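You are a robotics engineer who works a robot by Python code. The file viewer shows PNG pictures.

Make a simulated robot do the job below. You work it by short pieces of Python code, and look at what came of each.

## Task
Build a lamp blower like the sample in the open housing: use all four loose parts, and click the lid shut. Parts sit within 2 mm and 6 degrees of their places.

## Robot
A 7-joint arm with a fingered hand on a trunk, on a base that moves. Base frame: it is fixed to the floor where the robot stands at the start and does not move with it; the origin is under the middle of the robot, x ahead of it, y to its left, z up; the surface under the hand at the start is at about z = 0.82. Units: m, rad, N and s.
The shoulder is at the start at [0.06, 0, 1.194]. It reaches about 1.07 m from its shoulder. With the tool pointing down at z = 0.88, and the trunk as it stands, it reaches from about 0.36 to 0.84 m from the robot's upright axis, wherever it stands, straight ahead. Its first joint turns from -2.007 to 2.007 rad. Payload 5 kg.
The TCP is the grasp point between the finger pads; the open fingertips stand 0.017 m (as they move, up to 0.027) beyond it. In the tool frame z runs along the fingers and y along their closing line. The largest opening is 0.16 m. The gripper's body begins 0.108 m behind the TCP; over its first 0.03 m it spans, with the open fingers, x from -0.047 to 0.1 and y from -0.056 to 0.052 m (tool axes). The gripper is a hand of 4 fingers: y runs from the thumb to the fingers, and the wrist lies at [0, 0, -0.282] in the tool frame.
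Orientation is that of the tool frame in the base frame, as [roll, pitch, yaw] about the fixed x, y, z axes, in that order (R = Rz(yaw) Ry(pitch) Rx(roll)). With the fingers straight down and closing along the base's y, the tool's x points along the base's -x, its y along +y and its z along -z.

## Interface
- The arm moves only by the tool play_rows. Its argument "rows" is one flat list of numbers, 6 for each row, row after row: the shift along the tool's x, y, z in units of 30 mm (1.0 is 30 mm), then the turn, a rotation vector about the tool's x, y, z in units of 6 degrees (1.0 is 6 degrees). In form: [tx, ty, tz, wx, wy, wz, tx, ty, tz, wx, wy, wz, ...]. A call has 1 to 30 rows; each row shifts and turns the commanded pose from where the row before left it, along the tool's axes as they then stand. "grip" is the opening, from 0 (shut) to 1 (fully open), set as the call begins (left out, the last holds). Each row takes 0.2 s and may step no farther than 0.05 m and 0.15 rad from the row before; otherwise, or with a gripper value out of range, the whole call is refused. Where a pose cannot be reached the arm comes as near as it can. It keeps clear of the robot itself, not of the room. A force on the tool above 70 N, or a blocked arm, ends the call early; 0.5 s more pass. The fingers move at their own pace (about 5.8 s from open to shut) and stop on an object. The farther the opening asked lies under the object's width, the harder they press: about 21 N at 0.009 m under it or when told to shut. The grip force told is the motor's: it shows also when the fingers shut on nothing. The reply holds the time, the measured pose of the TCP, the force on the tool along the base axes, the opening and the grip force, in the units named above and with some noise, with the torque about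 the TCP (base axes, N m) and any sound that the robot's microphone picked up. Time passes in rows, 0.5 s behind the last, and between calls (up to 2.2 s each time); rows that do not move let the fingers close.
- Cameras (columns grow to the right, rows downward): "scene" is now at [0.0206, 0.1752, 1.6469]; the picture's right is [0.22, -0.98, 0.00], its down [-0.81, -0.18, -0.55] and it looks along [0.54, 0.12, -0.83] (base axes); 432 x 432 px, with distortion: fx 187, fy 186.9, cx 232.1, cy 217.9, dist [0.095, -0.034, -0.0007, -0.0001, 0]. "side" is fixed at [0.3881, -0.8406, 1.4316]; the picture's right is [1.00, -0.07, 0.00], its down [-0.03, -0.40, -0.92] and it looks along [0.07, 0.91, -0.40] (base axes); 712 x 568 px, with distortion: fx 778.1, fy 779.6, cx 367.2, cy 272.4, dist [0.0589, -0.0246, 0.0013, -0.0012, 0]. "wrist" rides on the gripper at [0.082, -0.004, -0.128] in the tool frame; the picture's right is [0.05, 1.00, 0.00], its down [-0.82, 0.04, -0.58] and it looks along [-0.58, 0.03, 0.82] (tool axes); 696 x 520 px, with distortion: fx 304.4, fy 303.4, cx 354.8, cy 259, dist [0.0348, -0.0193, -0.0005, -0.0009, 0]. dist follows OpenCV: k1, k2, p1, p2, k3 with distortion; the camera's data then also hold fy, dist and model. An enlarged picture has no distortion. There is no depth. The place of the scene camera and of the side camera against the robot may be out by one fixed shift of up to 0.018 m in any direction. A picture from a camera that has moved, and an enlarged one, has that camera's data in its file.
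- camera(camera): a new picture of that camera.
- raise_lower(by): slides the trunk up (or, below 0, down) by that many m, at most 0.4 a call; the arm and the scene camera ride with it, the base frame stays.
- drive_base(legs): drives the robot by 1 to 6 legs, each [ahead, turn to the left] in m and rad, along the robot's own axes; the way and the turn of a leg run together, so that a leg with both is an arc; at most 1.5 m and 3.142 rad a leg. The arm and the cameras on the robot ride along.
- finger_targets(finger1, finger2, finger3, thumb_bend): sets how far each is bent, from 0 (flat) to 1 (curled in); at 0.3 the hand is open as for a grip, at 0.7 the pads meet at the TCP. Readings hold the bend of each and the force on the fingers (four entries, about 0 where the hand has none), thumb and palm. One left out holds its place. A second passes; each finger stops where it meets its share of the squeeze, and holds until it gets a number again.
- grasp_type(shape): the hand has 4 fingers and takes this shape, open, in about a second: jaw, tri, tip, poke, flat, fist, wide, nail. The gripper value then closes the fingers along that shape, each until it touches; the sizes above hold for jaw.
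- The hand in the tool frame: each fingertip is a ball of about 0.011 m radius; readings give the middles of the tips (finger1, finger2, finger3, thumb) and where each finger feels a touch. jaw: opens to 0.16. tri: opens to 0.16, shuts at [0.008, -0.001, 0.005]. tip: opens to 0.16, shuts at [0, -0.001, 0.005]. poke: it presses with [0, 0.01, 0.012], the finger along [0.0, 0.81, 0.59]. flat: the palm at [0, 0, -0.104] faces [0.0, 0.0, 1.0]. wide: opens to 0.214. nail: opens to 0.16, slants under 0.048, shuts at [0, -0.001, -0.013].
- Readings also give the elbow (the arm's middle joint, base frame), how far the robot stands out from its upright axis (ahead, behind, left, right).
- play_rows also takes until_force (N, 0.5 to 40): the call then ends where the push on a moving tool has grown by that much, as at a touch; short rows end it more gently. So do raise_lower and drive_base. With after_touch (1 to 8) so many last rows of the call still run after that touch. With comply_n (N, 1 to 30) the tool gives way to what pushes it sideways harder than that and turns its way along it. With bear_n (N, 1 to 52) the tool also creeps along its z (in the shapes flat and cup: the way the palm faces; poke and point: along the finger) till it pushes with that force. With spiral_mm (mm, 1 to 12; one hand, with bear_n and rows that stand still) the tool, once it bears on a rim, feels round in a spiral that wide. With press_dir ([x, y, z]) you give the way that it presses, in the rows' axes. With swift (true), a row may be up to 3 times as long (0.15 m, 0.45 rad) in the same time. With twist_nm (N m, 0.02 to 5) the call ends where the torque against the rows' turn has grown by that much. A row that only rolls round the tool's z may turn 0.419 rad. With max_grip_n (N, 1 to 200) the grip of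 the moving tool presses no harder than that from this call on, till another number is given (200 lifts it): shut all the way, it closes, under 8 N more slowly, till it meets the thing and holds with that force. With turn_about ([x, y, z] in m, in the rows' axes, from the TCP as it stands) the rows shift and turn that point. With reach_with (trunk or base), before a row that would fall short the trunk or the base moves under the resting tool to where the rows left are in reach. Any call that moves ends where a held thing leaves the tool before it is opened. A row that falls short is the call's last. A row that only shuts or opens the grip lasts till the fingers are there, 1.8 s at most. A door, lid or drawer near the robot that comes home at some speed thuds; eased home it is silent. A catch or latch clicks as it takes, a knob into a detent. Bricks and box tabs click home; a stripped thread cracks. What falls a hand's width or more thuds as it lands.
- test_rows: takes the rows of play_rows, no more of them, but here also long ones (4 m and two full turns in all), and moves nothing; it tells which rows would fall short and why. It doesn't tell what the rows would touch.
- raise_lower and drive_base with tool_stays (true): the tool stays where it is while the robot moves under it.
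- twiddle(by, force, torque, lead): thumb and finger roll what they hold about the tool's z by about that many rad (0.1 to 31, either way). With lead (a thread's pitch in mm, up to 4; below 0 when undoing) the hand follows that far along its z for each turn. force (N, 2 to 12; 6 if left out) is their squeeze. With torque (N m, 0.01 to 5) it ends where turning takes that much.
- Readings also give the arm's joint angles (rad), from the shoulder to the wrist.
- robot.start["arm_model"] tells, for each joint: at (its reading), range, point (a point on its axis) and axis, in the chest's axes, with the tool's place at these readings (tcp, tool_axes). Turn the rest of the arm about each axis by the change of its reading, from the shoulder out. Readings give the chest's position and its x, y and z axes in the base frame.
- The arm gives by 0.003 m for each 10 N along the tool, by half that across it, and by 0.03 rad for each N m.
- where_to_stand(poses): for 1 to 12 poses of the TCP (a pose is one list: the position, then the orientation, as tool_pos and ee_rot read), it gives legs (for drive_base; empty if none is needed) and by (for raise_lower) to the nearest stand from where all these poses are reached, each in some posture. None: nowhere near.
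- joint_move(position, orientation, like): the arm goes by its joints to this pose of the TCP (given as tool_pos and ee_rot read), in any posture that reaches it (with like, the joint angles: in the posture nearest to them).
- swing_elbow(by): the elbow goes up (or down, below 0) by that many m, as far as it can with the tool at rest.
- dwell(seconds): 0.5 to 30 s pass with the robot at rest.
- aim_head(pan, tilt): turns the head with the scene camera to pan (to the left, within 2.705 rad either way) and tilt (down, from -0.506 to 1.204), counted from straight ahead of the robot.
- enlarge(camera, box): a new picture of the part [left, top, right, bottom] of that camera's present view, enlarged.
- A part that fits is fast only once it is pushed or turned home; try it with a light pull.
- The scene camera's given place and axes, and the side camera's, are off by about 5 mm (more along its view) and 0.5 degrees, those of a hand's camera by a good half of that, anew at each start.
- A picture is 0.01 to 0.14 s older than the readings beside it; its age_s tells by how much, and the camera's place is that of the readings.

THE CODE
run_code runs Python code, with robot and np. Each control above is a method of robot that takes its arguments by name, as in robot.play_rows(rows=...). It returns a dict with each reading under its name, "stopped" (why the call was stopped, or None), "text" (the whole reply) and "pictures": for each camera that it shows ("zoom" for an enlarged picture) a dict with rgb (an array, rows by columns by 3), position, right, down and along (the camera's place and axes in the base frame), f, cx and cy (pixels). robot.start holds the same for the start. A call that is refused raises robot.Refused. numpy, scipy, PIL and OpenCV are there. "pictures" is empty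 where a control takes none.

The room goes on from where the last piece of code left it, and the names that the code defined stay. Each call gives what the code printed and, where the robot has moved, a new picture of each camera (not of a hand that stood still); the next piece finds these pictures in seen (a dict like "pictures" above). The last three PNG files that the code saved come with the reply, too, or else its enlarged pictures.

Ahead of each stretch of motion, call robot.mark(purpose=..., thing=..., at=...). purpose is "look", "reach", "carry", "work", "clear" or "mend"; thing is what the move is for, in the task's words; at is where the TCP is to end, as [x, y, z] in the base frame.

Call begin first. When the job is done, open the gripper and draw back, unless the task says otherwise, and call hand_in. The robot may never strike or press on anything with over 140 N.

Request:
begin()

```text
The code runs in /workdir/runs/start0.
t: 0.0
tool_pos: [0.4837, 0.2967, 1.0646]
ee_rot: [3.141, 0.0, 3.141]
contact_force: [-0.1, -0.7, 0.6]
ft_torque: [0.05, -0.01, -0.01]
finger_gap: 0.1598
finger_force: 0.1
shape: jaw
bend: [0.3, 0.3, 0.3, 0.3]
finger forces: [0.1, 0.0, 0.0, 0.1, 0.0, 0.1]
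fingertips: [[0.0299, 0.0901, 0.0075], [0.0001, 0.0904, 0.0068], [-0.0301, 0.0895, 0.0073], [-0.0006, -0.0924, 0.0042]]
joint angles: [-0.389, 0.372, 0.271, 1.827, -0.424, 1.122, -1.164]
elbow: [0.2185, 0.0749, 1.5404]
trunk travel left (down, up): [-0.803, 0.187]
robot x, y, heading: [0.0041, -0.0032, -0.003]
stands out: [0.543, 0.302, 0.4, 0.345]
chest position: [-0.0007, -0.0, 1.1936]
chest axes: [[1.0, 0.0, 0.0], [0.0, 1.0, -0.0002], [0.0, 0.0002, 1.0]]
head pan, tilt: [0.223, 0.984]
at 0 s; pictures: scene, wrist, side
```

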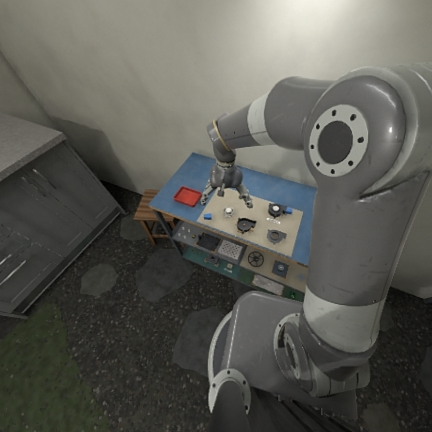

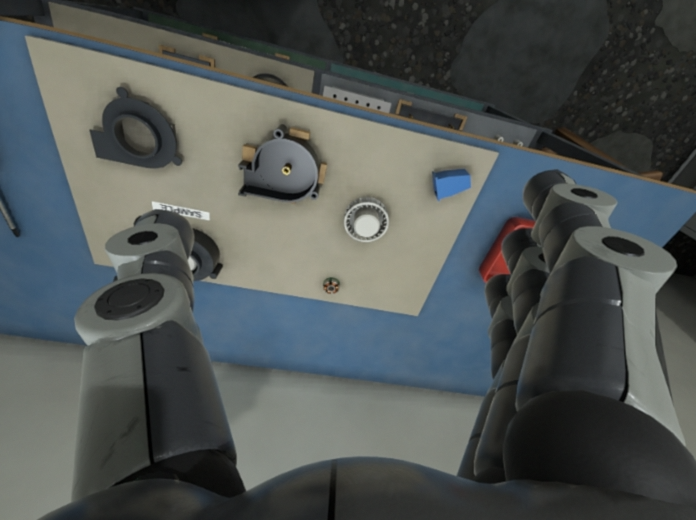

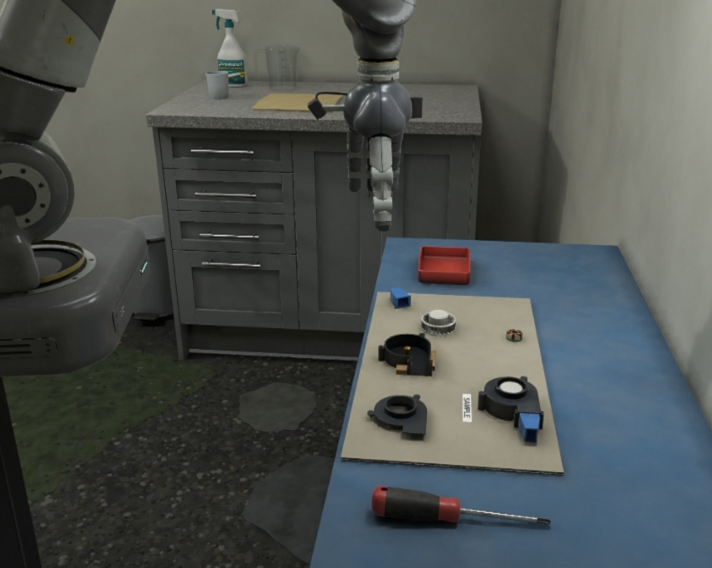

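```python
from PIL import Image
import cv2, json
print(robot.start.keys())
def save(p,name):
    Image.fromarray(np.asarray(p['rgb']).astype(np.uint8)).save(name)
def zoom(cam,box,name):
    r=robot.enlarge(camera=cam,box=box)
    p=r['pictures']['zoom']
    save(p,name)
    return p
z1=zoom('side',[340,270,570,480],'a.png')
z2=zoom('wrist',[220,110,420,310],'b.png')
z3=zoom('scene',[190,180,310,270],'c.png')
print({k:v for k,v in z1.items() if k!='rgb'}, z1['rgb'].shape)
print(robot.start['arm_model'])
```

```text
dict_keys(['stopped', 'text', 't', 'tool_pos', 'ee_rot', 'contact_force', 'ft_torque', 'finger_gap', 'finger_force', 'shape', 'bend', 'finger forces', 'fingertips', 'joint angles', 'elbow', 'trunk travel left (down, up)', 'robot x, y, heading', 'stands out', 'chest position', 'chest axes', 'head pan, tilt', 'pictures', 'arm_model'])
{'position': array([ 0.3881, -0.8406,  1.4316]), 'right': array([ 0.9972, -0.075 ,  0.    ]), 'down': array([-0.0302, -0.401 , -0.9156]), 'along': array([ 0.0687,  0.913 , -0.4022]), 'f': 2128.9, 'cx': 116.6, 'cy': 6.7, 'age_s': 0.045} (571, 712, 3)
{'at': [-0.38921, 0.37176, 0.27035, 1.82788, -0.42324, 1.1219, -1.16483], 'range': [[-1.95477, 1.95477], [-0.31416, 2.70526], [-2.56563, 2.56563], [0.03491, 2.56563], [-2.86234, 2.86234], [-2.86234, 2.86234], [-3.00197, 3.00197]], 'point': [[0.06, -0.0002, -0.0999], [0.0599, -0.0002, 0.0001], [0.099, 0.0158, 0.1082], [0.2188, 0.0763, 0.3467], [0.317, 0.1546, 0.3064], [0.4827, 0.2972, 0.1526], [0.4827, 0.2973, 0.0826]], 'axis': [[0.0, 0.0002, -1.0], [-0.3795, 0.9252, 0.0001], [0.3361, 0.1377, 0.9317], [-0.5959, 0.7972, 0.0971], [0.6199, 0.5335, -0.5755], [-0.342, 0.7956, -0.5], [0.0001, 0.0002, -1.0]], 'slides': [False, False, False, False, False, False, False], 'tcp': [0.4827, 0.2973,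 -0.1292], 'tool_axes': [[-1.0, 0.0, -0.0001], [0.0, 1.0, 0.0002], [0.0001, 0.0002, -1.0]]}
at 0 s; pictures: a.png, b.png, c.png
```

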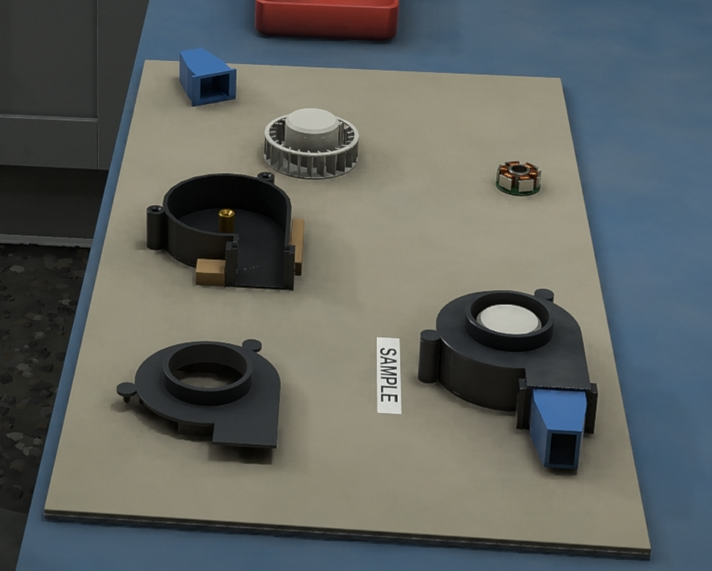

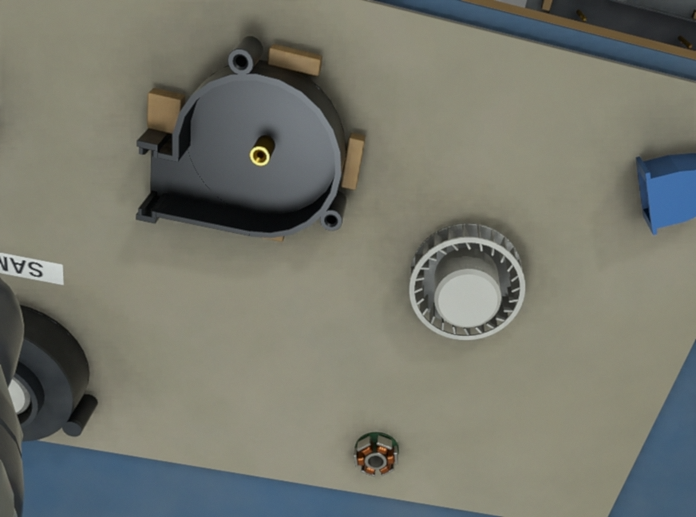

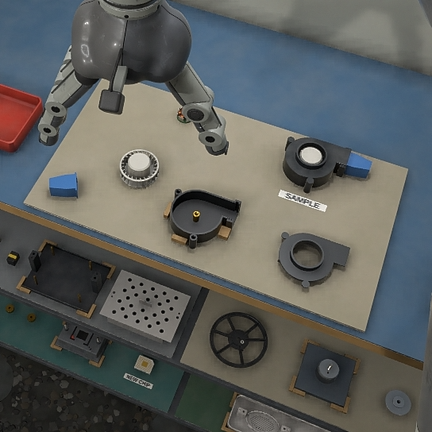

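```python
Z={}
Z['s_house']=zoom('side',[368,320,448,384],'a.png')
Z['s_sample']=zoom('side',[465,368,565,448],'b.png')
Z['s_lid']=zoom('side',[358,384,438,448],'c.png')
```

```text
at 0 s; pictures: a.png, b.png, c.png
```

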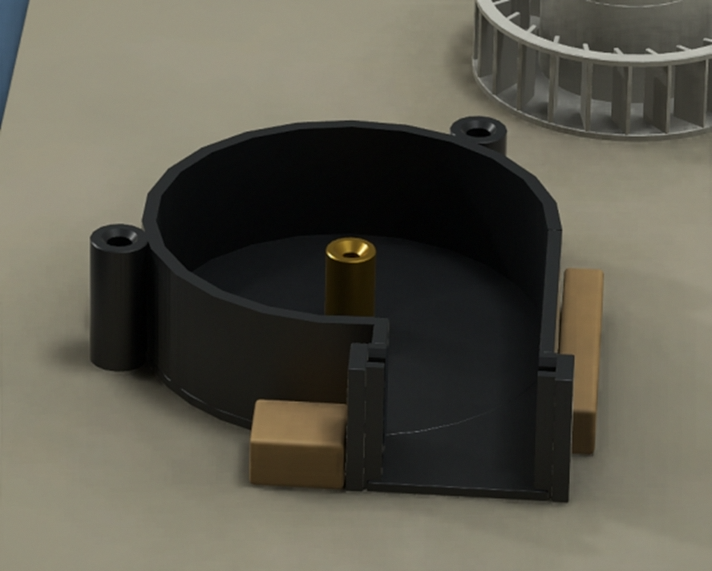

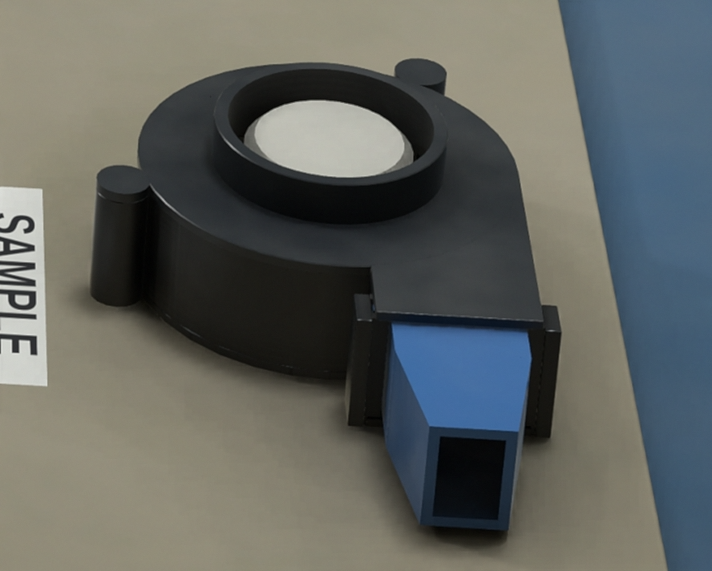

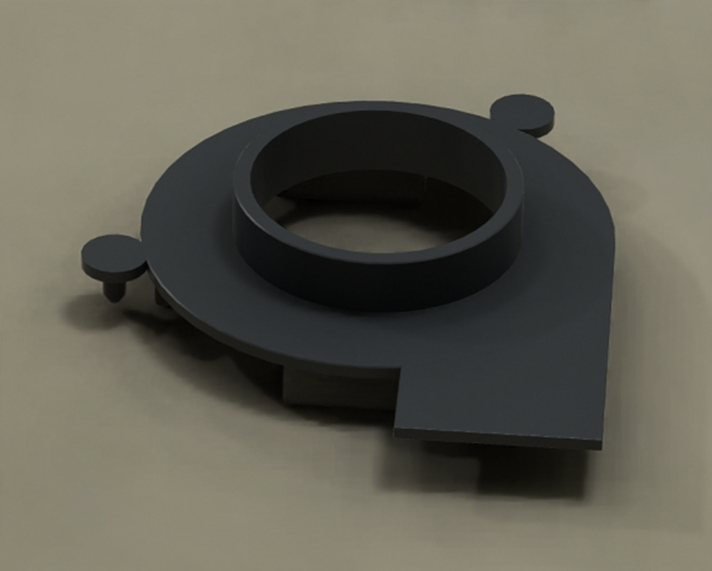

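```python
Z['s_noz']=zoom('side',[375,275,465,347],'a.png')
Z['s_stat']=zoom('side',[484,310,544,358],'b.png')
Z['w_house']=zoom('wrist',[228,118,338,208],'c.png')
```

```text
at 0 s; pictures: a.png, b.png, c.png
```

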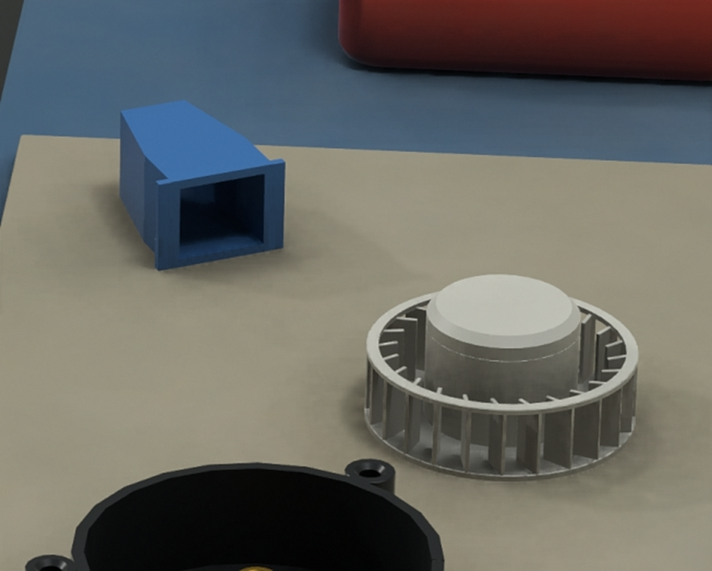

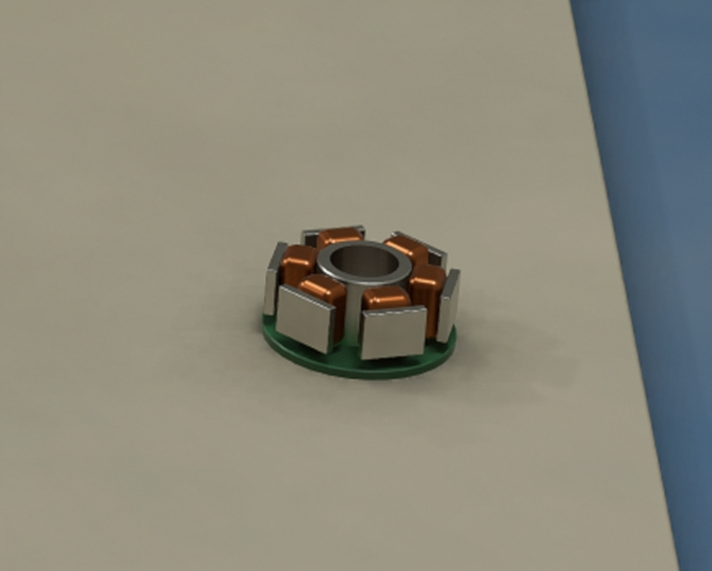

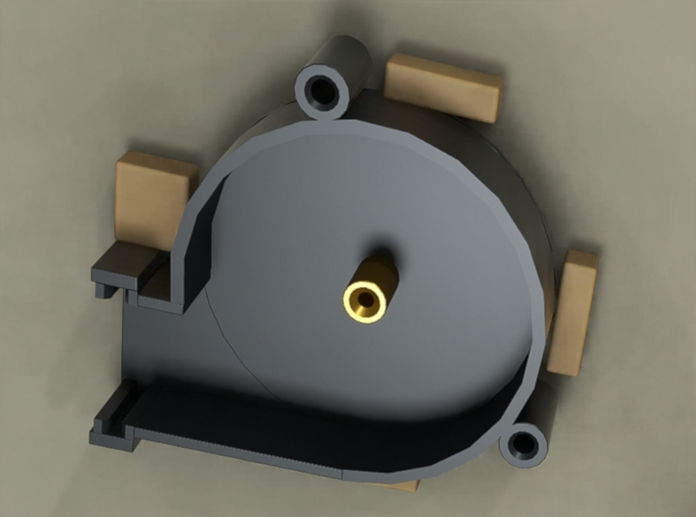

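```python
Z['w_lid']=zoom('wrist',[75,80,195,175],'a.png')
Z['w_noz']=zoom('wrist',[412,150,492,215],'b.png')
Z['w_stat']=zoom('wrist',[296,258,366,312],'c.png')
```

```text
at 0 s; pictures: a.png, b.png, c.png
```

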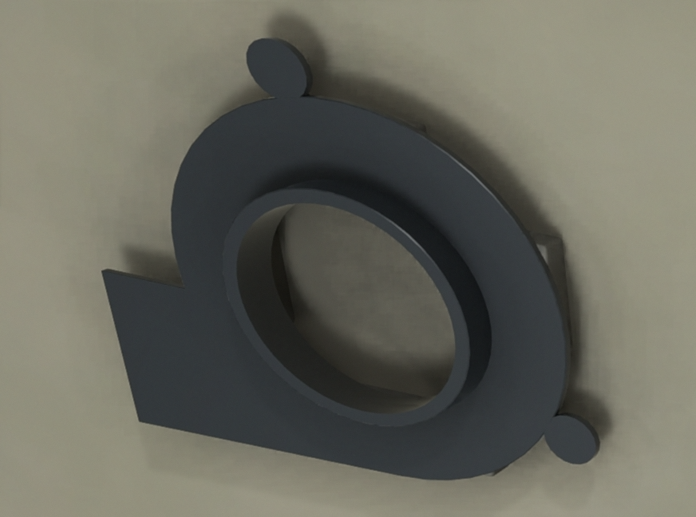

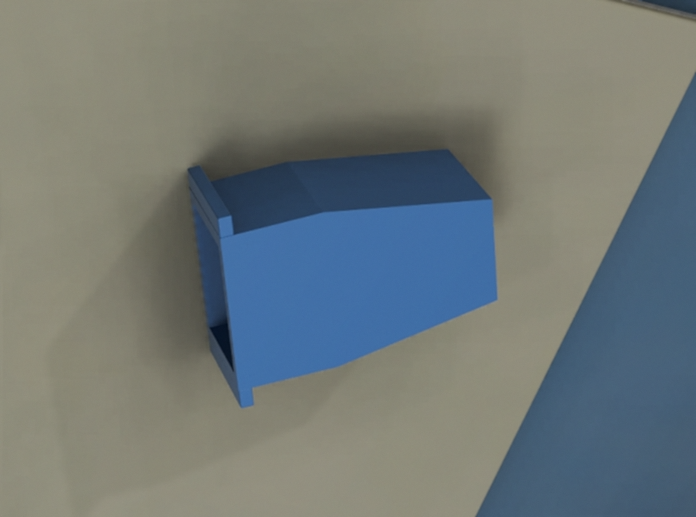

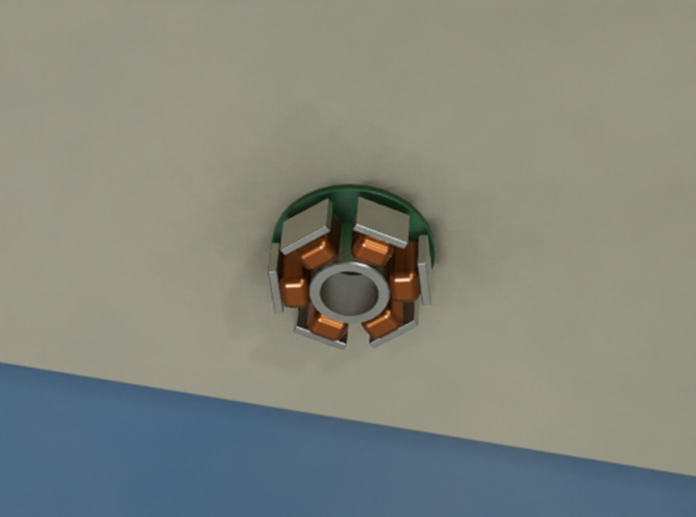

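```python
from scipy.spatial.transform import Rotation as Rot
from scipy.optimize import least_squares
np.set_printoptions(precision=4,suppress=True,linewidth=150)
def ray(p,u,v):
    d=np.array(p['along'])+np.array(p['right'])*(u-p['cx'])/p['f']+np.array(p['down'])*(v-p['cy'])/p.get('fy',p['f'])
    return np.array(p['position'],float),d/np.linalg.norm(d)
def onz(p,u,v,z):
    o,d=ray(p,u,v); return o+d*(z-o[2])/d[2]
def proj(p,X):
    d=np.array(X)-p['position']
    return np.stack([p['cx']+p['f']*(d@p['right'])/(d@p['along']),p['cy']+p.get('fy',p['f'])*(d@p['down'])/(d@p['along'])],-1)
def tri(*obs):
    A=np.zeros((3,3));b=np.zeros(3);R=[]
    for p,u,v in obs:
        o,d=ray(p,u,v);M=np.eye(3)-np.outer(d,d);A+=M;b+=M@o;R.append((M,o))
    X=np.linalg.solve(A,b)
    return X,[round(1000*np.linalg.norm(M@(X-o)),2) for M,o in R]
for k in Z: print(k,{a:b for a,b in Z[k].items() if a!='rgb'})
S,W=Z['s_house'],Z['w_house']
print('post',tri((S,351,249),(W,365,301)))
print('boss1',tri((S,118,237),(W,322,91)))
print('boss2',tri((S,479,128),(W,523,444)))
print('slotL outer',tri((S,350,347),(W,92,267)))
print('slotR outer',tri((S,574,376),(W,90,443)))
S,W=Z['s_stat'],Z['w_stat']
print('stator top',tri((S,364,262),(W,349,292)))
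S,W=Z['s_noz'],Z['w_noz']
print('noz',tri((S,158,183),(W,218,218)),tri((S,285,161),(W,242,407)),tri((S,121,110),(W,492,199)),tri((S,184,100),(W,497,298)))
print('noz bottom',tri((S,158,270),(W,188,170)))
S,W=Z['s_lid'],Z['w_lid']
print('lid',tri((S,114,252),(W,275,68)),tri((S,522,110),(W,571,440)),tri((S,394,428),(W,102,271)),tri((S,603,439),(W,139,421)))
```

```text
s_house {'position': array([ 0.3881, -0.8406,  1.4316]), 'right': array([ 0.9972, -0.075 ,  0.    ]), 'down': array([-0.0302, -0.401 , -0.9156]), 'along': array([ 0.0687,  0.913 , -0.4022]), 'f': 6931.9, 'cx': -7.5, 'cy': -421.5, 'age_s': 0.045}
s_sample {'position': array([ 0.3881, -0.8406,  1.4316]), 'right': array([ 0.9972, -0.075 ,  0.    ]), 'down': array([-0.0302, -0.401 , -0.9156]), 'along': array([ 0.0687,  0.913 , -0.4022]), 'f': 5561.7, 'cx': -696.7, 'cy': -677.7, 'age_s': 0.045}
s_lid {'position': array([ 0.3881, -0.8406,  1.4316]), 'right': array([ 0.9972, -0.075 ,  0.    ]), 'down': array([-0.0302, -0.401 , -0.9156]), 'along': array([ 0.0687,  0.913 , -0.4022]), 'f': 6931.9, 'cx': 81.7, 'cy': -987.6, 'age_s': 0.045}
s_noz {'position': array([ 0.3881, -0.8406,  1.4316]), 'right': array([ 0.9972, -0.075 ,  0.    ]), 'down': array([-0.0302, -0.401 , -0.9156]), 'along': array([ 0.0687,  0.913 , -0.4022]), 'f': 6154.6, 'cx': -61.6, 'cy': -18.9, 'age_s': 0.045}
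s_stat {'position': array([ 0.3881, -0.8406,  1.4316]), 'right': array([ 0.9972, -0.075 ,  0.    ]), 'down': array([-0.0302, -0.401 , -0.9156]), 'along': array([ 0.0687,  0.913 , -0.4022]), 'f': 9261.8, 'cx': -1387.7, 'cy': -444.4, 'age_s': 0.045}
w_house {'position': array([0.4013, 0.2942, 1.1928]), 'right': array([-0.051 ,  0.9987,  0.0008]), 'down': array([0.8152, 0.0411, 0.5777]), 'along': array([ 0.5769,  0.0301, -0.8162]), 'f': 1756.8, 'cx': 759.1, 'cy': 810.4, 'age_s': 0.016}
w_lid {'position': array([0.4013, 0.2942, 1.1928]), 'right': array([-0.051 ,  0.9987,  0.0008]), 'down': array([0.8152, 0.0411, 0.5777]), 'along': array([ 0.5769,  0.0301, -0.8162]), 'f': 1673.8, 'cx': 1536.0, 'cy': 971.8, 'age_s': 0.016}
w_noz {'position': array([0.4013, 0.2942, 1.1928]), 'right': array([-0.051 ,  0.9987,  0.0008]), 'down': array([0.8152, 0.0411, 0.5777]), 'along': array([ 0.5769,  0.0301, -0.8162]), 'f': 2422.7, 'cx': -421.7, 'cy': 865.8, 'age_s': 0.016}
w_stat {'position': array([0.4013, 0.2942, 1.1928]), 'right': array([-0.051 ,  0.9987,  0.0008]), 'down': array([0.8152, 0.0411, 0.5777]), 'along': array([ 0.5769,  0.0301, -0.8162]), 'f': 2909.4, 'cx': 575.0, 'cy': 9.3, 'age_s': 0.016}
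post (array([0.5304, 0.2191, 0.8338]), [np.float64(0.64), np.float64(0.64)])
boss1 (array([0.4883, 0.2154, 0.84  ]), [np.float64(1.25), np.float64(1.25)])
boss2 (array([0.5577, 0.2517, 0.8394]), [np.float64(0.34), np.float64(0.34)])
slotL outer (array([0.5231, 0.1673, 0.844 ]), [np.float64(1.17), np.float64(1.17)])
slotR outer (array([0.561 , 0.1597, 0.8416]), [np.float64(0.14), np.float64(0.14)])
stator top (array([0.7164, 0.2731, 0.8273]), [np.float64(1.71), np.float64(1.71)])
noz (array([0.53  , 0.3989, 0.8341]), [np.float64(0.91), np.float64(0.91)]) (array([0.5604, 0.4091, 0.8338]), [np.float64(0.51), np.float64(0.51)]) (array([0.5256, 0.4404, 0.833 ]), [np.float64(1.21), np.float64(1.21)]) (array([0.5411, 0.4455, 0.8327]), [np.float64(0.95), np.float64(0.95)])
noz bottom (array([0.5302, 0.3988, 0.8123]), [np.float64(0.99), np.float64(0.99)])
lid (array([0.4591, 0.0543, 0.8292]), [np.float64(1.34), np.float64(1.34)]) (array([0.5281, 0.0906, 0.8283]), [np.float64(0.27), np.float64(0.27)]) (array([0.4975, 0.005 , 0.8296]), [np.float64(0.39), np.float64(0.39)]) (array([ 0.528 , -0.0003,  0.8298]), [np.float64(0.13), np.float64(0.13)])
at 0 s; pictures: none, as the robot has not moved
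```

```python
W=Z['w_house']
post=onz(W,365,301,0.8338)
inner=[(184,300),(185,250),(200,212),(225,175),(255,152),(290,138),(325,133),(360,135),(400,143),(435,158),(470,184),(500,215),(520,252),(531,290),(531,330),(524,370),(510,405),(485,437),(455,458),(420,470),(385,473),(343,469),(135,427)]
for u,v in inner:
    X=onz(W,u,v,0.8405);d=X-post
    print((u,v),X[:2],round(np.hypot(*d[:2])*1000,1),round(np.degrees(np.arctan2(d[1],d[0]))))
print('post d',np.linalg.norm(onz(W,343,301,.8338)-onz(W,387,301,.8338)))
W=Z['w_stat']
print('stator', np.linalg.norm(onz(W,273,290,.826)-onz(W,432,285,.826)), np.linalg.norm(onz(W,320,292,.8273)-onz(W,378,292,.8273)))
Z['s_hand']=zoom('side',[310,60,450,240],'a.png')
Z['c_hand']=zoom('scene',[192,150,262,220],'b.png')
Z['w_imp']=zoom('wrist',[328,186,408,250],'c.png')
```

```text
(184, 300) [0.529  0.1837] 35.4 -91
(185, 250) [0.5187 0.1853] 35.5 -108
(200, 212) [0.511  0.1893] 35.2 -122
(225, 175) [0.5035 0.1951] 35.5 -138
(255, 152) [0.4989 0.2015] 35.5 -150
(290, 138) [0.4959 0.2085] 35.5 -163
(325, 133) [0.4946 0.2154] 35.3 -174
(360, 135) [0.4946 0.2221] 35.2 175
(400, 143) [0.4957 0.2297] 35.6 163
(435, 158) [0.4982 0.2363] 35.9 151
(470, 184) [0.5028 0.2429] 35.9 138
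(500, 215) [0.5086 0.2486] 36.3 126
(520, 252) [0.5157 0.2523] 36.1 113
(531, 290) [0.5233 0.2543] 35.8 100
(531, 330) [0.5317 0.2541] 35.1 87
(524, 370) [0.5404 0.2525] 35.0 72
(510, 405) [0.5482 0.2493] 35.4 59
(485, 437) [0.5557 0.2438] 35.8 44
(455, 458) [0.5609 0.2371] 36.0 30
(420, 470) [0.564  0.2294] 35.8 17
(385, 473) [0.5651 0.2218] 35.5 4
(343, 469) [0.5646 0.2129] 35.5 -10
(135, 427) [0.5572 0.1695] 56.7 -61
post d 0.009136933182829703
stator 0.026408443746206673 0.009584963991602557
at 0 s; pictures: a.png, b.png, c.png
```

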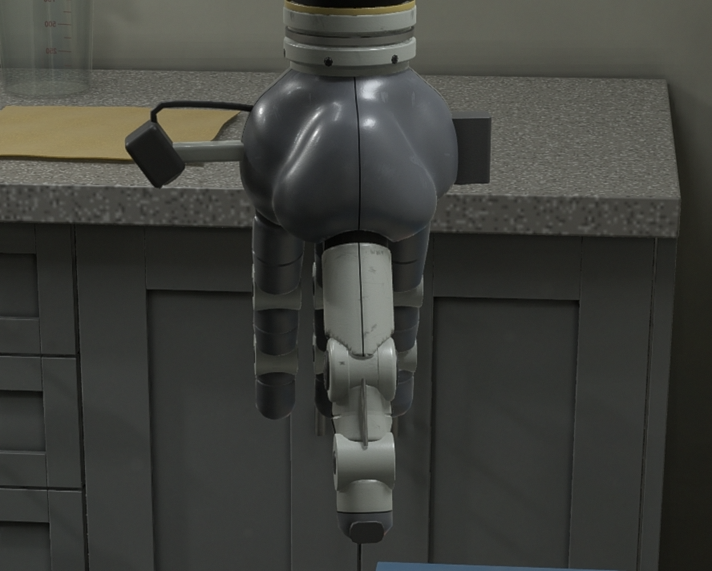

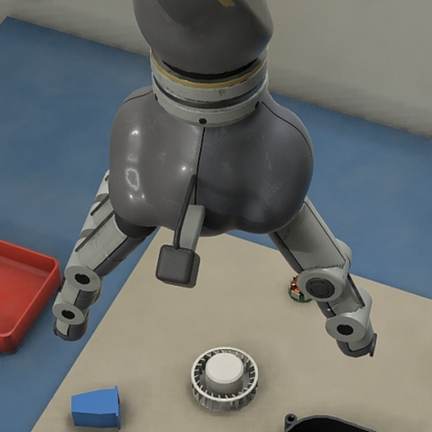

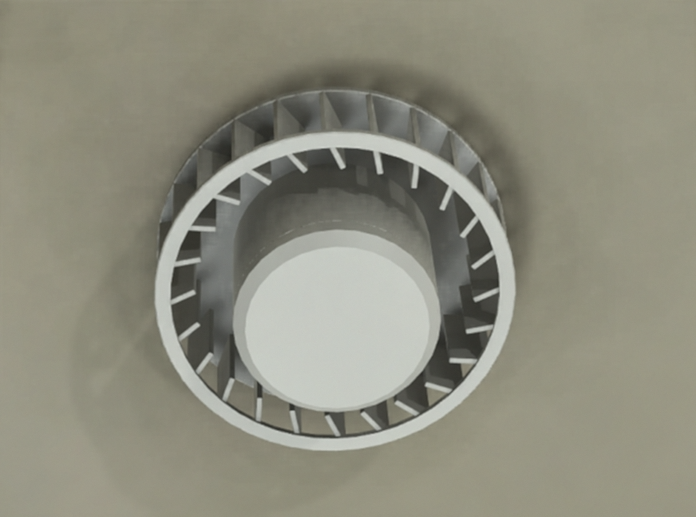

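```python
for i in range(4):
    r=robot.camera(camera='wrist')
    p=r['pictures']['wrist']
    print({k:v for k,v in r.items() if k not in('pictures','text')},{a:b for a,b in p.items() if a!='rgb'})
print(r['text'])
print({a:b for a,b in robot.start['pictures']['wrist'].items() if a!='rgb'})
print([m for m in dir(robot) if not m.startswith('_')])
Z['w_thumb']=zoom('wrist',[90,180,220,300],'a.png')
Z['w_fing']=zoom('wrist',[460,150,640,330],'b.png')
Z['s_tip']=zoom('side',[340,165,425,240],'c.png')
```

```text
{'stopped': None, 'taken': ''} {'position': array([0.4013, 0.2942, 1.1928]), 'right': array([-0.051 ,  0.9987,  0.0008]), 'down': array([0.8152, 0.0411, 0.5777]), 'along': array([ 0.5769,  0.0301, -0.8162]), 'f': 304.4, 'cx': 354.8, 'cy': 259.0, 'fy': 303.4, 'dist': array([ 0.0348, -0.0193, -0.0005, -0.0009,  0.    ]), 'model': 'radial', 'age_s': 0.016}
{'stopped': None, 'taken': ''} {'position': array([0.4013, 0.2942, 1.1928]), 'right': array([-0.051 ,  0.9987,  0.0008]), 'down': array([0.8152, 0.0411, 0.5777]), 'along': array([ 0.5769,  0.0301, -0.8162]), 'f': 304.4, 'cx': 354.8, 'cy': 259.0, 'fy': 303.4, 'dist': array([ 0.0348, -0.0193, -0.0005, -0.0009,  0.    ]), 'model': 'radial', 'age_s': 0.016}
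{'stopped': None, 'taken': ''} {'position': array([0.4013, 0.2942, 1.1928]), 'right': array([-0.051 ,  0.9987,  0.0008]), 'down': array([0.8152, 0.0411, 0.5777]), 'along': array([ 0.5769,  0.0301, -0.8162]), 'f': 304.4, 'cx': 354.8, 'cy': 259.0, 'fy': 303.4, 'dist': array([ 0.0348, -0.0193, -0.0005, -0.0009,  0.    ]), 'model': 'radial', 'age_s': 0.016}
{'stopped': None, 'taken': ''} {'position': array([0.4013, 0.2942, 1.1928]), 'right': array([-0.051 ,  0.9987,  0.0008]), 'down': array([0.8152, 0.0411, 0.5777]), 'along': array([ 0.5769,  0.0301, -0.8162]), 'f': 304.4, 'cx': 354.8, 'cy': 259.0, 'fy': 303.4, 'dist': array([ 0.0348, -0.0193, -0.0005, -0.0009,  0.    ]), 'model': 'radial', 'age_s': 0.016}
taken
{'position': array([0.4013, 0.2942, 1.1928]), 'right': array([-0.051 ,  0.9987,  0.0008]), 'down': array([0.8152, 0.0411, 0.5777]), 'along': array([ 0.5769,  0.0301, -0.8162]), 'f': 304.4, 'cx': 354.8, 'cy': 259.0, 'fy': 303.4, 'dist': array([ 0.0348, -0.0193, -0.0005, -0.0009,  0.    ]), 'model': 'radial', 'age_s': 0.016}
['Refused', 'start']
at 0 s; pictures: a.png, b.png, c.png
```

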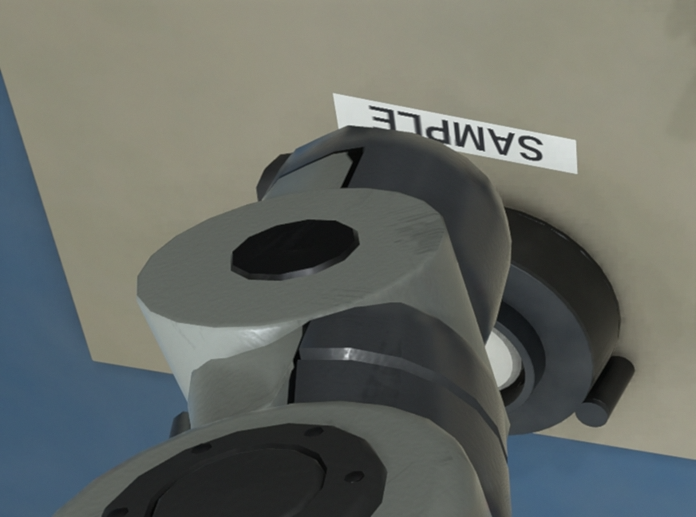

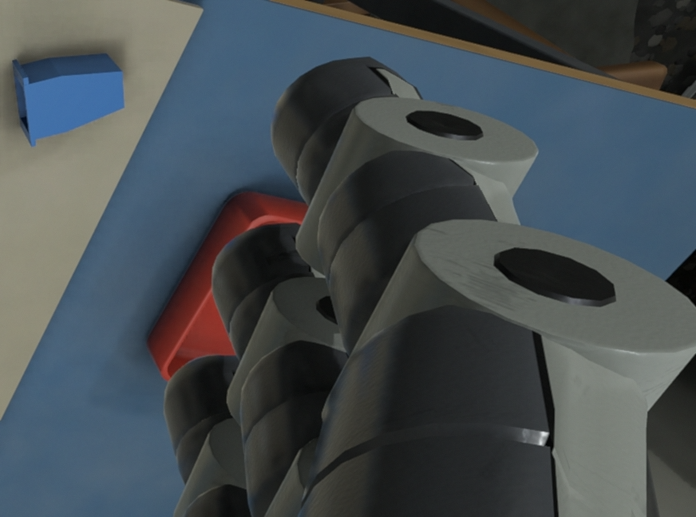

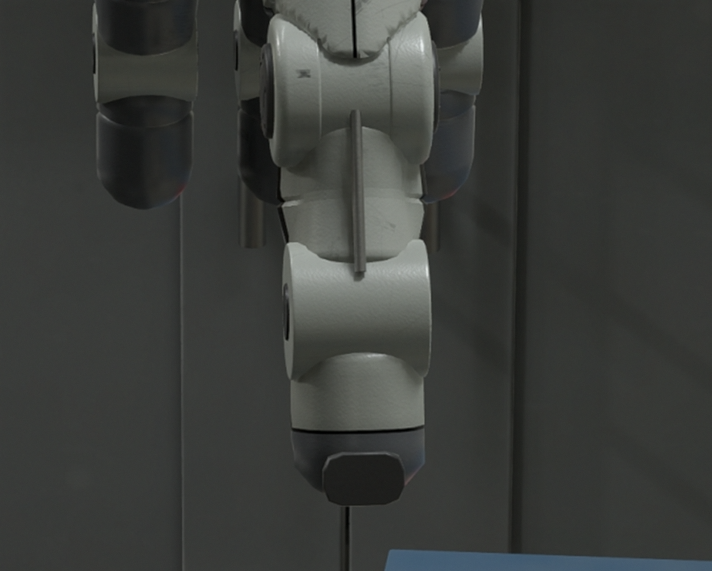

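```python
W=Z['w_stat']
c=onz(W,349,292,.8273)
for a,b in [((274,251),(279,311)),((424,244),(427,304)),((356,231),(408,244)),((283,250),(331,226))]:
    A=onz(W,*a,.8265);B=onz(W,*b,.8265);m=(A+B)/2-c
    print(np.degrees(np.arctan2(m[1],m[0])),np.hypot(*m[:2]),np.linalg.norm(A-B))
def Rdown(ydeg):
    # tool straight down, tool y (thumb->fingers) at this heading
    a=np.radians(ydeg); y=np.array([np.cos(a),np.sin(a),0]); z=np.array([0,0,-1.]); return np.stack([np.cross(y,z),y,z],1)
CMD={'p':np.array([0.4832,0.2973,1.0646]),'R':Rdown(90)}
LOG=[]
def rows_from(poses):
    p,R=CMD['p'].copy(),CMD['R'].copy(); rows=[]
    for q,Q in poses:
        t=R.T@(q-p); w=Rot.from_matrix(R.T@Q).as_rotvec()
        rows+=list(t/0.03)+list(w/np.radians(6)); p,R=q,Q
    return [float(x) for x in rows]
def path(way,R1=None,n=10,ease=True,rot_span=(0,1)):
    # Bezier through control points, eased
    P=np.array([CMD['p']]+[np.array(w,float) for w in way]); R0=CMD['R']; R1=R0 if R1 is None else R1
    def bez(t):
        Q=P.copy()
        while len(Q)>1: Q=Q[:-1]*(1-t)+Q[1:]*t
        return Q[0]
    ts=np.linspace(0,1,400); C=np.array([bez(t) for t in ts]); L=np.r_[0,np.cumsum(np.linalg.norm(np.diff(C,axis=0),axis=1))]+ts*1e-9
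    rv=Rot.from_matrix(R0.T@R1).as_rotvec(); out=[]
    for i in range(1,n+1):
        s=i/n
        if ease: s=0.5-0.5*np.cos(np.pi*s)
        q=bez(np.interp(s*L[-1],L,ts)); k=np.clip((s-rot_span[0])/(rot_span[1]-rot_span[0]),0,1)
        out.append((q,R0@Rot.from_rotvec(rv*k).as_matrix()))
    return out
def show(r):
    for k in ['stopped','t','tool_pos','ee_rot','contact_force','ft_torque','finger_gap','finger_force','bend','finger forces','fingertips','joint angles']:
        if k in r: print(k,r[k])
    ex=[k for k in r if k not in robot.start]
    for k in ex: print(k,r[k])
    print('cmd',CMD['p'])
def play(poses,quiet=False,**kw):
    r=robot.play_rows(rows=rows_from(poses),**kw)
    if r['stopped'] is None and 'bear_n' not in kw and 'comply_n' not in kw:
        CMD['p'],CMD['R']=poses[-1][0].copy(),poses[-1][1].copy()
    else:
        print('!! commanded pose to be set anew')
    LOG.append(r)
    if not quiet: show(r)
    return r
ps=path([[0.66,0.279,1.03],[0.716,0.273,0.96],[0.716,0.273,0.875]],Rdown(95),n=19)
print(robot.test_rows(rows=rows_from(ps))['text'])
```

```text
-94.96868479446013 0.01206046159190758 0.013000139193511423
106.86113565813334 0.013091114083622398 0.012953936924116552
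154.9801212985466 0.012464662165789142 0.008828201518407653
-146.55326566582553 0.012662971875210349 0.009569515353221487
every row is in reach
fingertips at the last pose, as now bent (base frame): [[0.678, 0.36, 0.868], [0.708, 0.363, 0.868], [0.737, 0.366, 0.868], [0.724, 0.182, 0.871]]
at 0 s; pictures: scene, wrist, side
```

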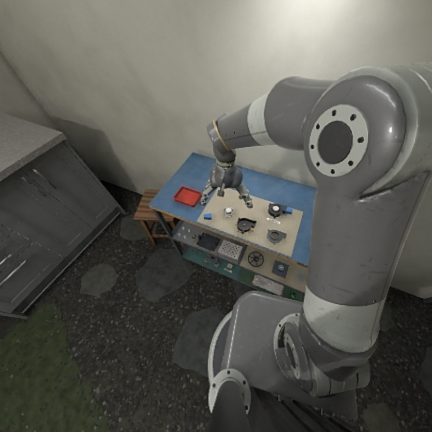

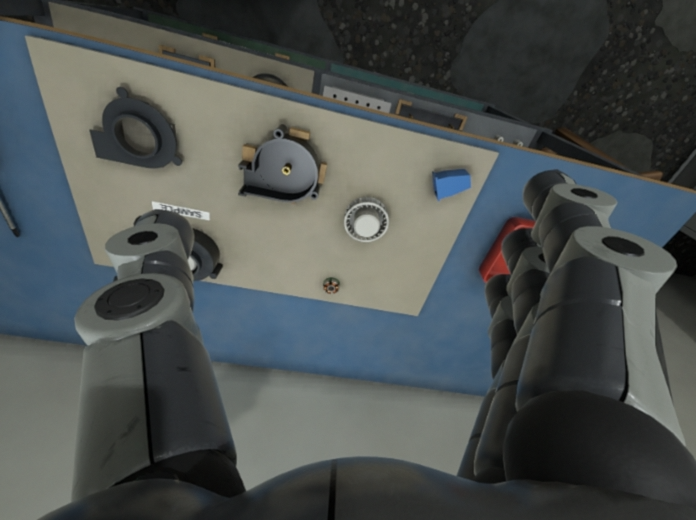

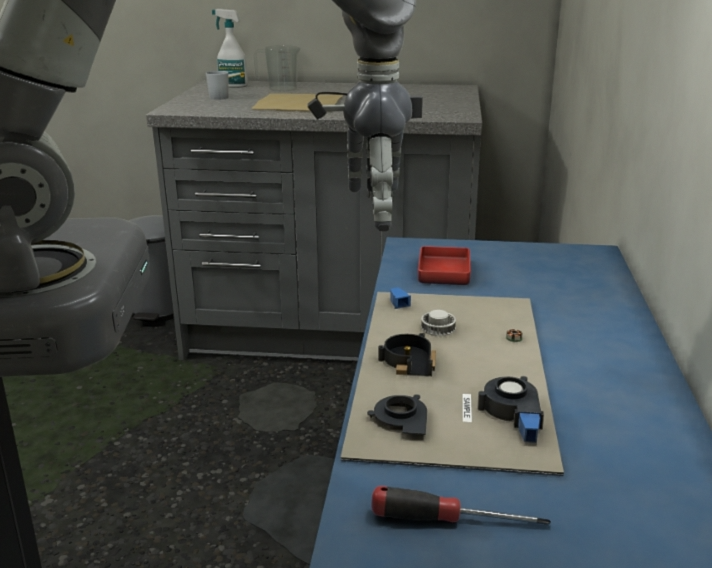

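```python
def zq(cam,box):
    return robot.enlarge(camera=cam,box=[int(round(b)) for b in box])['pictures']['zoom']
SZ={'wrist':(696,520),'side':(712,568),'scene':(432,432)}
def zat(cam,u,v,k=6):
    Wd,H=SZ[cam]; w,h=Wd/k,H/k
    l=min(max(u-w/2,0),Wd-w); t=min(max(v-h/2,0),H-h)
    return zq(cam,[l,t,l+w,t+h])
def projd(p,X):
    d=np.array(X)-p['position']; x=(d@p['right'])/(d@p['along']); y=(d@p['down'])/(d@p['along'])
    k1,k2,p1,p2,k3=p['dist']; r2=x*x+y*y; s=1+k1*r2+k2*r2*r2
    return np.array([p['cx']+p['f']*(x*s+2*p1*x*y+p2*(r2+2*x*x)),p['cy']+p['fy']*(y*s+p1*(r2+2*y*y)+2*p2*x*y)])
def look(cam,X,k=6,name=None):
    p=robot.camera(camera=cam)['pictures'][cam]; u,v=projd(p,X); z=zat(cam,u,v,k)
    if name: save(z,name)
    return z
for n,(u,v) in dict(A=(26,37),B=(498,153),C=(418,316),D=(95,263)).items(): Z['w0_mat'+n]=zat('wrist',u,v)
for n,(u,v) in dict(A=(342,457),B=(378,292),C=(530,298),D=(563,471)).items(): Z['s_mat'+n]=zat('side',u,v)
robot.mark(purpose='reach',thing='stator',at=[0.716,0.273,0.875])
r=robot.grasp_type(shape='tip'); show(r)
ps=path([[0.66,0.279,1.03],[0.716,0.273,0.96],[0.716,0.273,0.875]],Rdown(94),n=19)
r=play(ps,grip=0.28)
print(r['text'])
print({a:b for a,b in r['pictures']['wrist'].items() if a!='rgb'} if r['pictures'] else None)
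```

```text
stopped None
t 0.9
tool_pos [0.4837, 0.2968, 1.0646]
ee_rot [3.141, 0.0, 3.141]
contact_force [0.8, 0.8, -0.6]
ft_torque [0.0, 0.0, 0.03]
finger_gap 0.1598
finger_force 0.1
bend [0.03, 0.3, 0.03, 0.25]
finger forces [0.0, 0.0, 0.0, 0.1, 0.1, 0.0]
fingertips [[0.0297, 0.1232, -0.0134], [0.0001, 0.0904, 0.0068], [-0.0308, 0.1229, -0.0143], [0.0003, -0.0927, 0.0038]]
joint angles [-0.389, 0.372, 0.271, 1.827, -0.422, 1.122, -1.164]
cmd [0.4832 0.2973 1.0646]
stopped None
t 5.0
tool_pos [0.7154, 0.2725, 0.8748]
ee_rot [-3.139, -0.001, -3.071]
contact_force [1.1, 0.1, -0.2]
ft_torque [-0.03, 0.0, 0.01]
finger_gap 0.0445
finger_force 0.1
bend [0.01, 0.59, 0.01, 0.59]
finger forces [0.0, 0.0, 0.0, 0.1, 0.0, 0.1]
fingertips [[0.0299, 0.1248, -0.0156], [-0.0004, 0.0331, 0.006], [-0.0296, 0.1247, -0.0152], [0.0003, -0.035, 0.0039]]
joint angles [-0.291, 1.093, 0.201, 1.07, -0.536, 1.173, -1.459]
joints allow a turn about the tool's z of [5.236, -1.745]
cmd [0.716 0.273 0.875]
t: 5.0
tool_pos: [0.7154, 0.2725, 0.8748]
ee_rot: [-3.139, -0.001, -3.071]
contact_force: [1.1, 0.1, -0.2]
ft_torque: [-0.03, 0.0, 0.01]
finger_gap: 0.0445
finger_force: 0.1
shape: tip
bend: [0.01, 0.59, 0.01, 0.59]
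finger forces: [0.0, 0.0, 0.0, 0.1, 0.0, 0.1]
fingertips: [[0.0299, 0.1248, -0.0156], [-0.0004, 0.0331, 0.006], [-0.0296, 0.1247, -0.0152], [0.0003, -0.035, 0.0039]]
joint angles: [-0.291, 1.093, 0.201, 1.07, -0.536, 1.173, -1.459]
elbow: [0.4046, 0.1112, 1.3417]
joints allow a turn about the tool's z of: [5.236, -1.745]
trunk travel left (down, up): [-0.803, 0.187]
robot x, y, heading: [0.0041, -0.0032, -0.003]
stands out: [0.774, 0.302, 0.415, 0.345]
chest position: [-0.0005, 0.0001, 1.1936]
chest axes: [[1.0, 0.0, -0.0002], [0.0, 1.0, -0.0003], [0.0002, 0.0003, 1.0]]
head pan, tilt: [0.223, 0.984]
None
at 5 s; pictures: scene, wrist, side, 031_zoom.png, 032_zoom.png, 033_zoom.png
```

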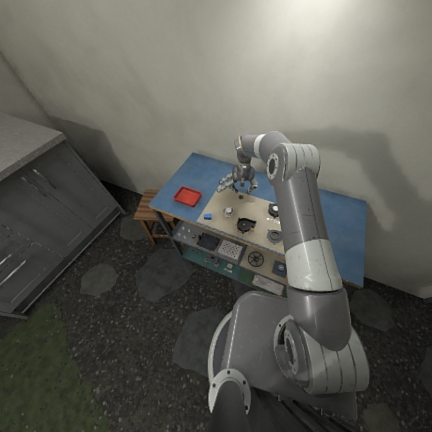

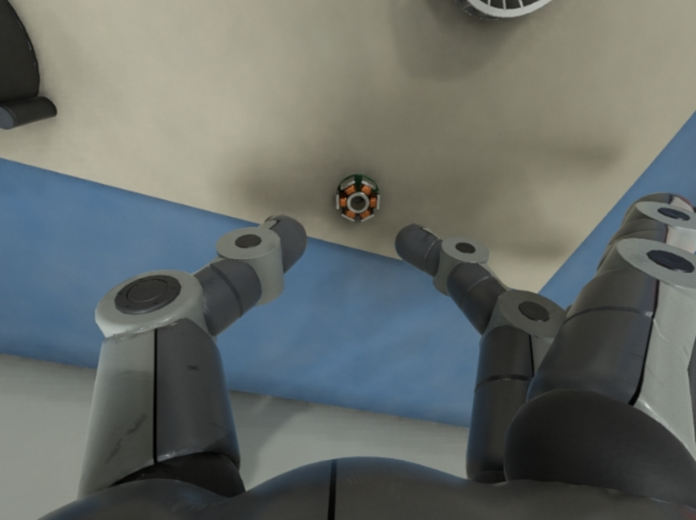

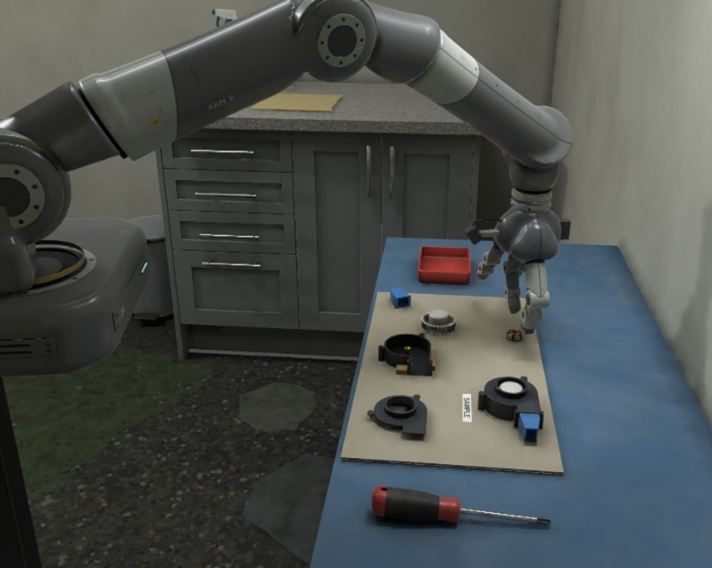

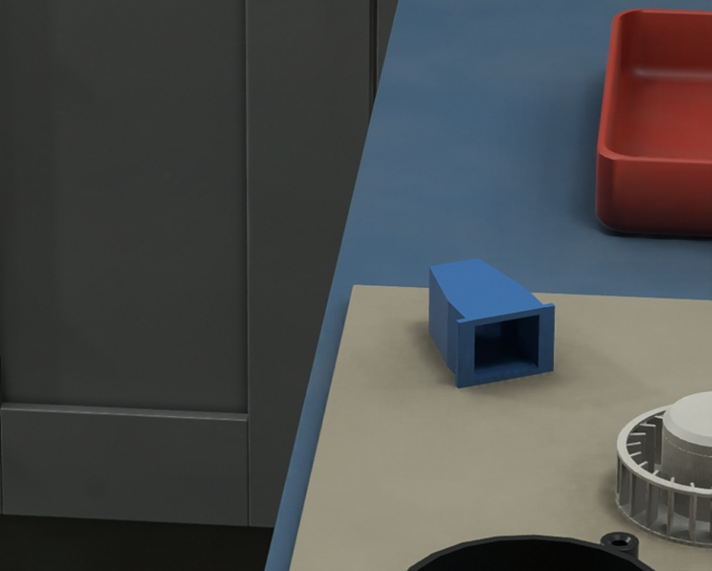

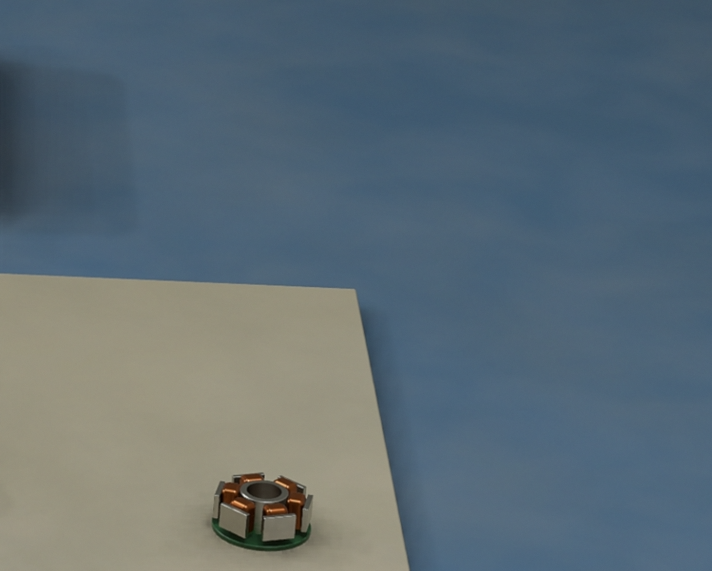

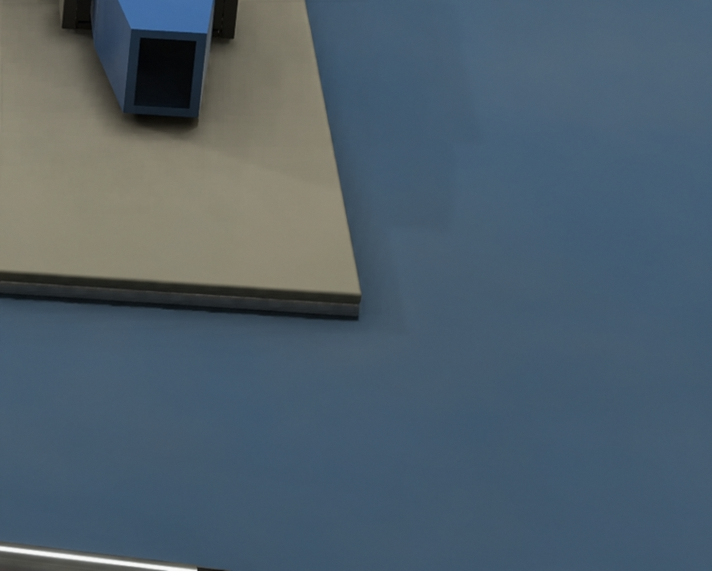

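```python
Z['w1_stat']=zat('wrist',358,200); save(Z['w1_stat'],'a.png')
Z['w1_tips']=zoom('wrist',[200,140,520,380],'b.png')
Z['w1_matC']=zat('wrist',535,285)
Z['w1_samp']=zat('wrist',40,100)
Z['s1_tips']=zat('side',520,310); save(Z['s1_tips'],'c.png')
Z['c1_tips']=zat('scene',240,185)
print({a:b for a,b in Z['w1_stat'].items() if a!='rgb'})
print({a:b for a,b in Z['w1_tips'].items() if a!='rgb'})
AM=robot.start['arm_model']
def fk(r):
    q=np.array(r['joint angles'])-AM['at']; p=np.array(AM['tcp']); R=np.array(AM['tool_axes']).T
    for i in range(6,-1,-1):
        a=np.array(AM['axis'][i]); Q=Rot.from_rotvec(a/np.linalg.norm(a)*q[i]).as_matrix(); o=np.array(AM['point'][i]); p=o+Q@(p-o); R=Q@R
    C=np.array(r['chest axes']).T
    return np.array(r['chest position'])+C@p, C@R
print(fk(r))
def tipsW(r):
    R=Rot.from_euler('xyz',r['ee_rot']).as_matrix()
    return np.array(r['tool_pos'])+np.array(r['fingertips'])@R.T
print(proj(Z['w1_tips'],tipsW(r)),proj(Z['s1_tips'],tipsW(r)))
```

```text
{'position': array([0.6352, 0.2638, 1.0034]), 'right': array([-0.1216,  0.9925, -0.0036]), 'down': array([0.8103, 0.1014, 0.5771]), 'along': array([ 0.5731,  0.0673, -0.8167]), 'f': 1829.5, 'cx': 328.6, 'cy': 613.0, 'age_s': 0.032}
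{'position': array([0.6352, 0.2638, 1.0034]), 'right': array([-0.1216,  0.9925, -0.0036]), 'down': array([0.8103, 0.1014, 0.5771]), 'along': array([ 0.5731,  0.0673, -0.8167]), 'f': 656.9, 'cx': 336.4, 'cy': 256.2, 'age_s': 0.032}
(array([0.7151, 0.2716, 0.8743]), array([[-0.9976, -0.0696, -0.0011],
       [-0.0696,  0.9976, -0.0032],
       [ 0.0013, -0.0031, -1.    ]]))
[[994.9038 159.6964]
 [471.3377 214.1901]
 [839.1372 378.8993]
 [184.1841 203.4478]] [[106.3669  29.4962]
 [300.6218 225.7182]
 [304.586   19.3158]
 [379.968  330.0686]]
at 5 s; pictures: a.png, b.png, c.png
```

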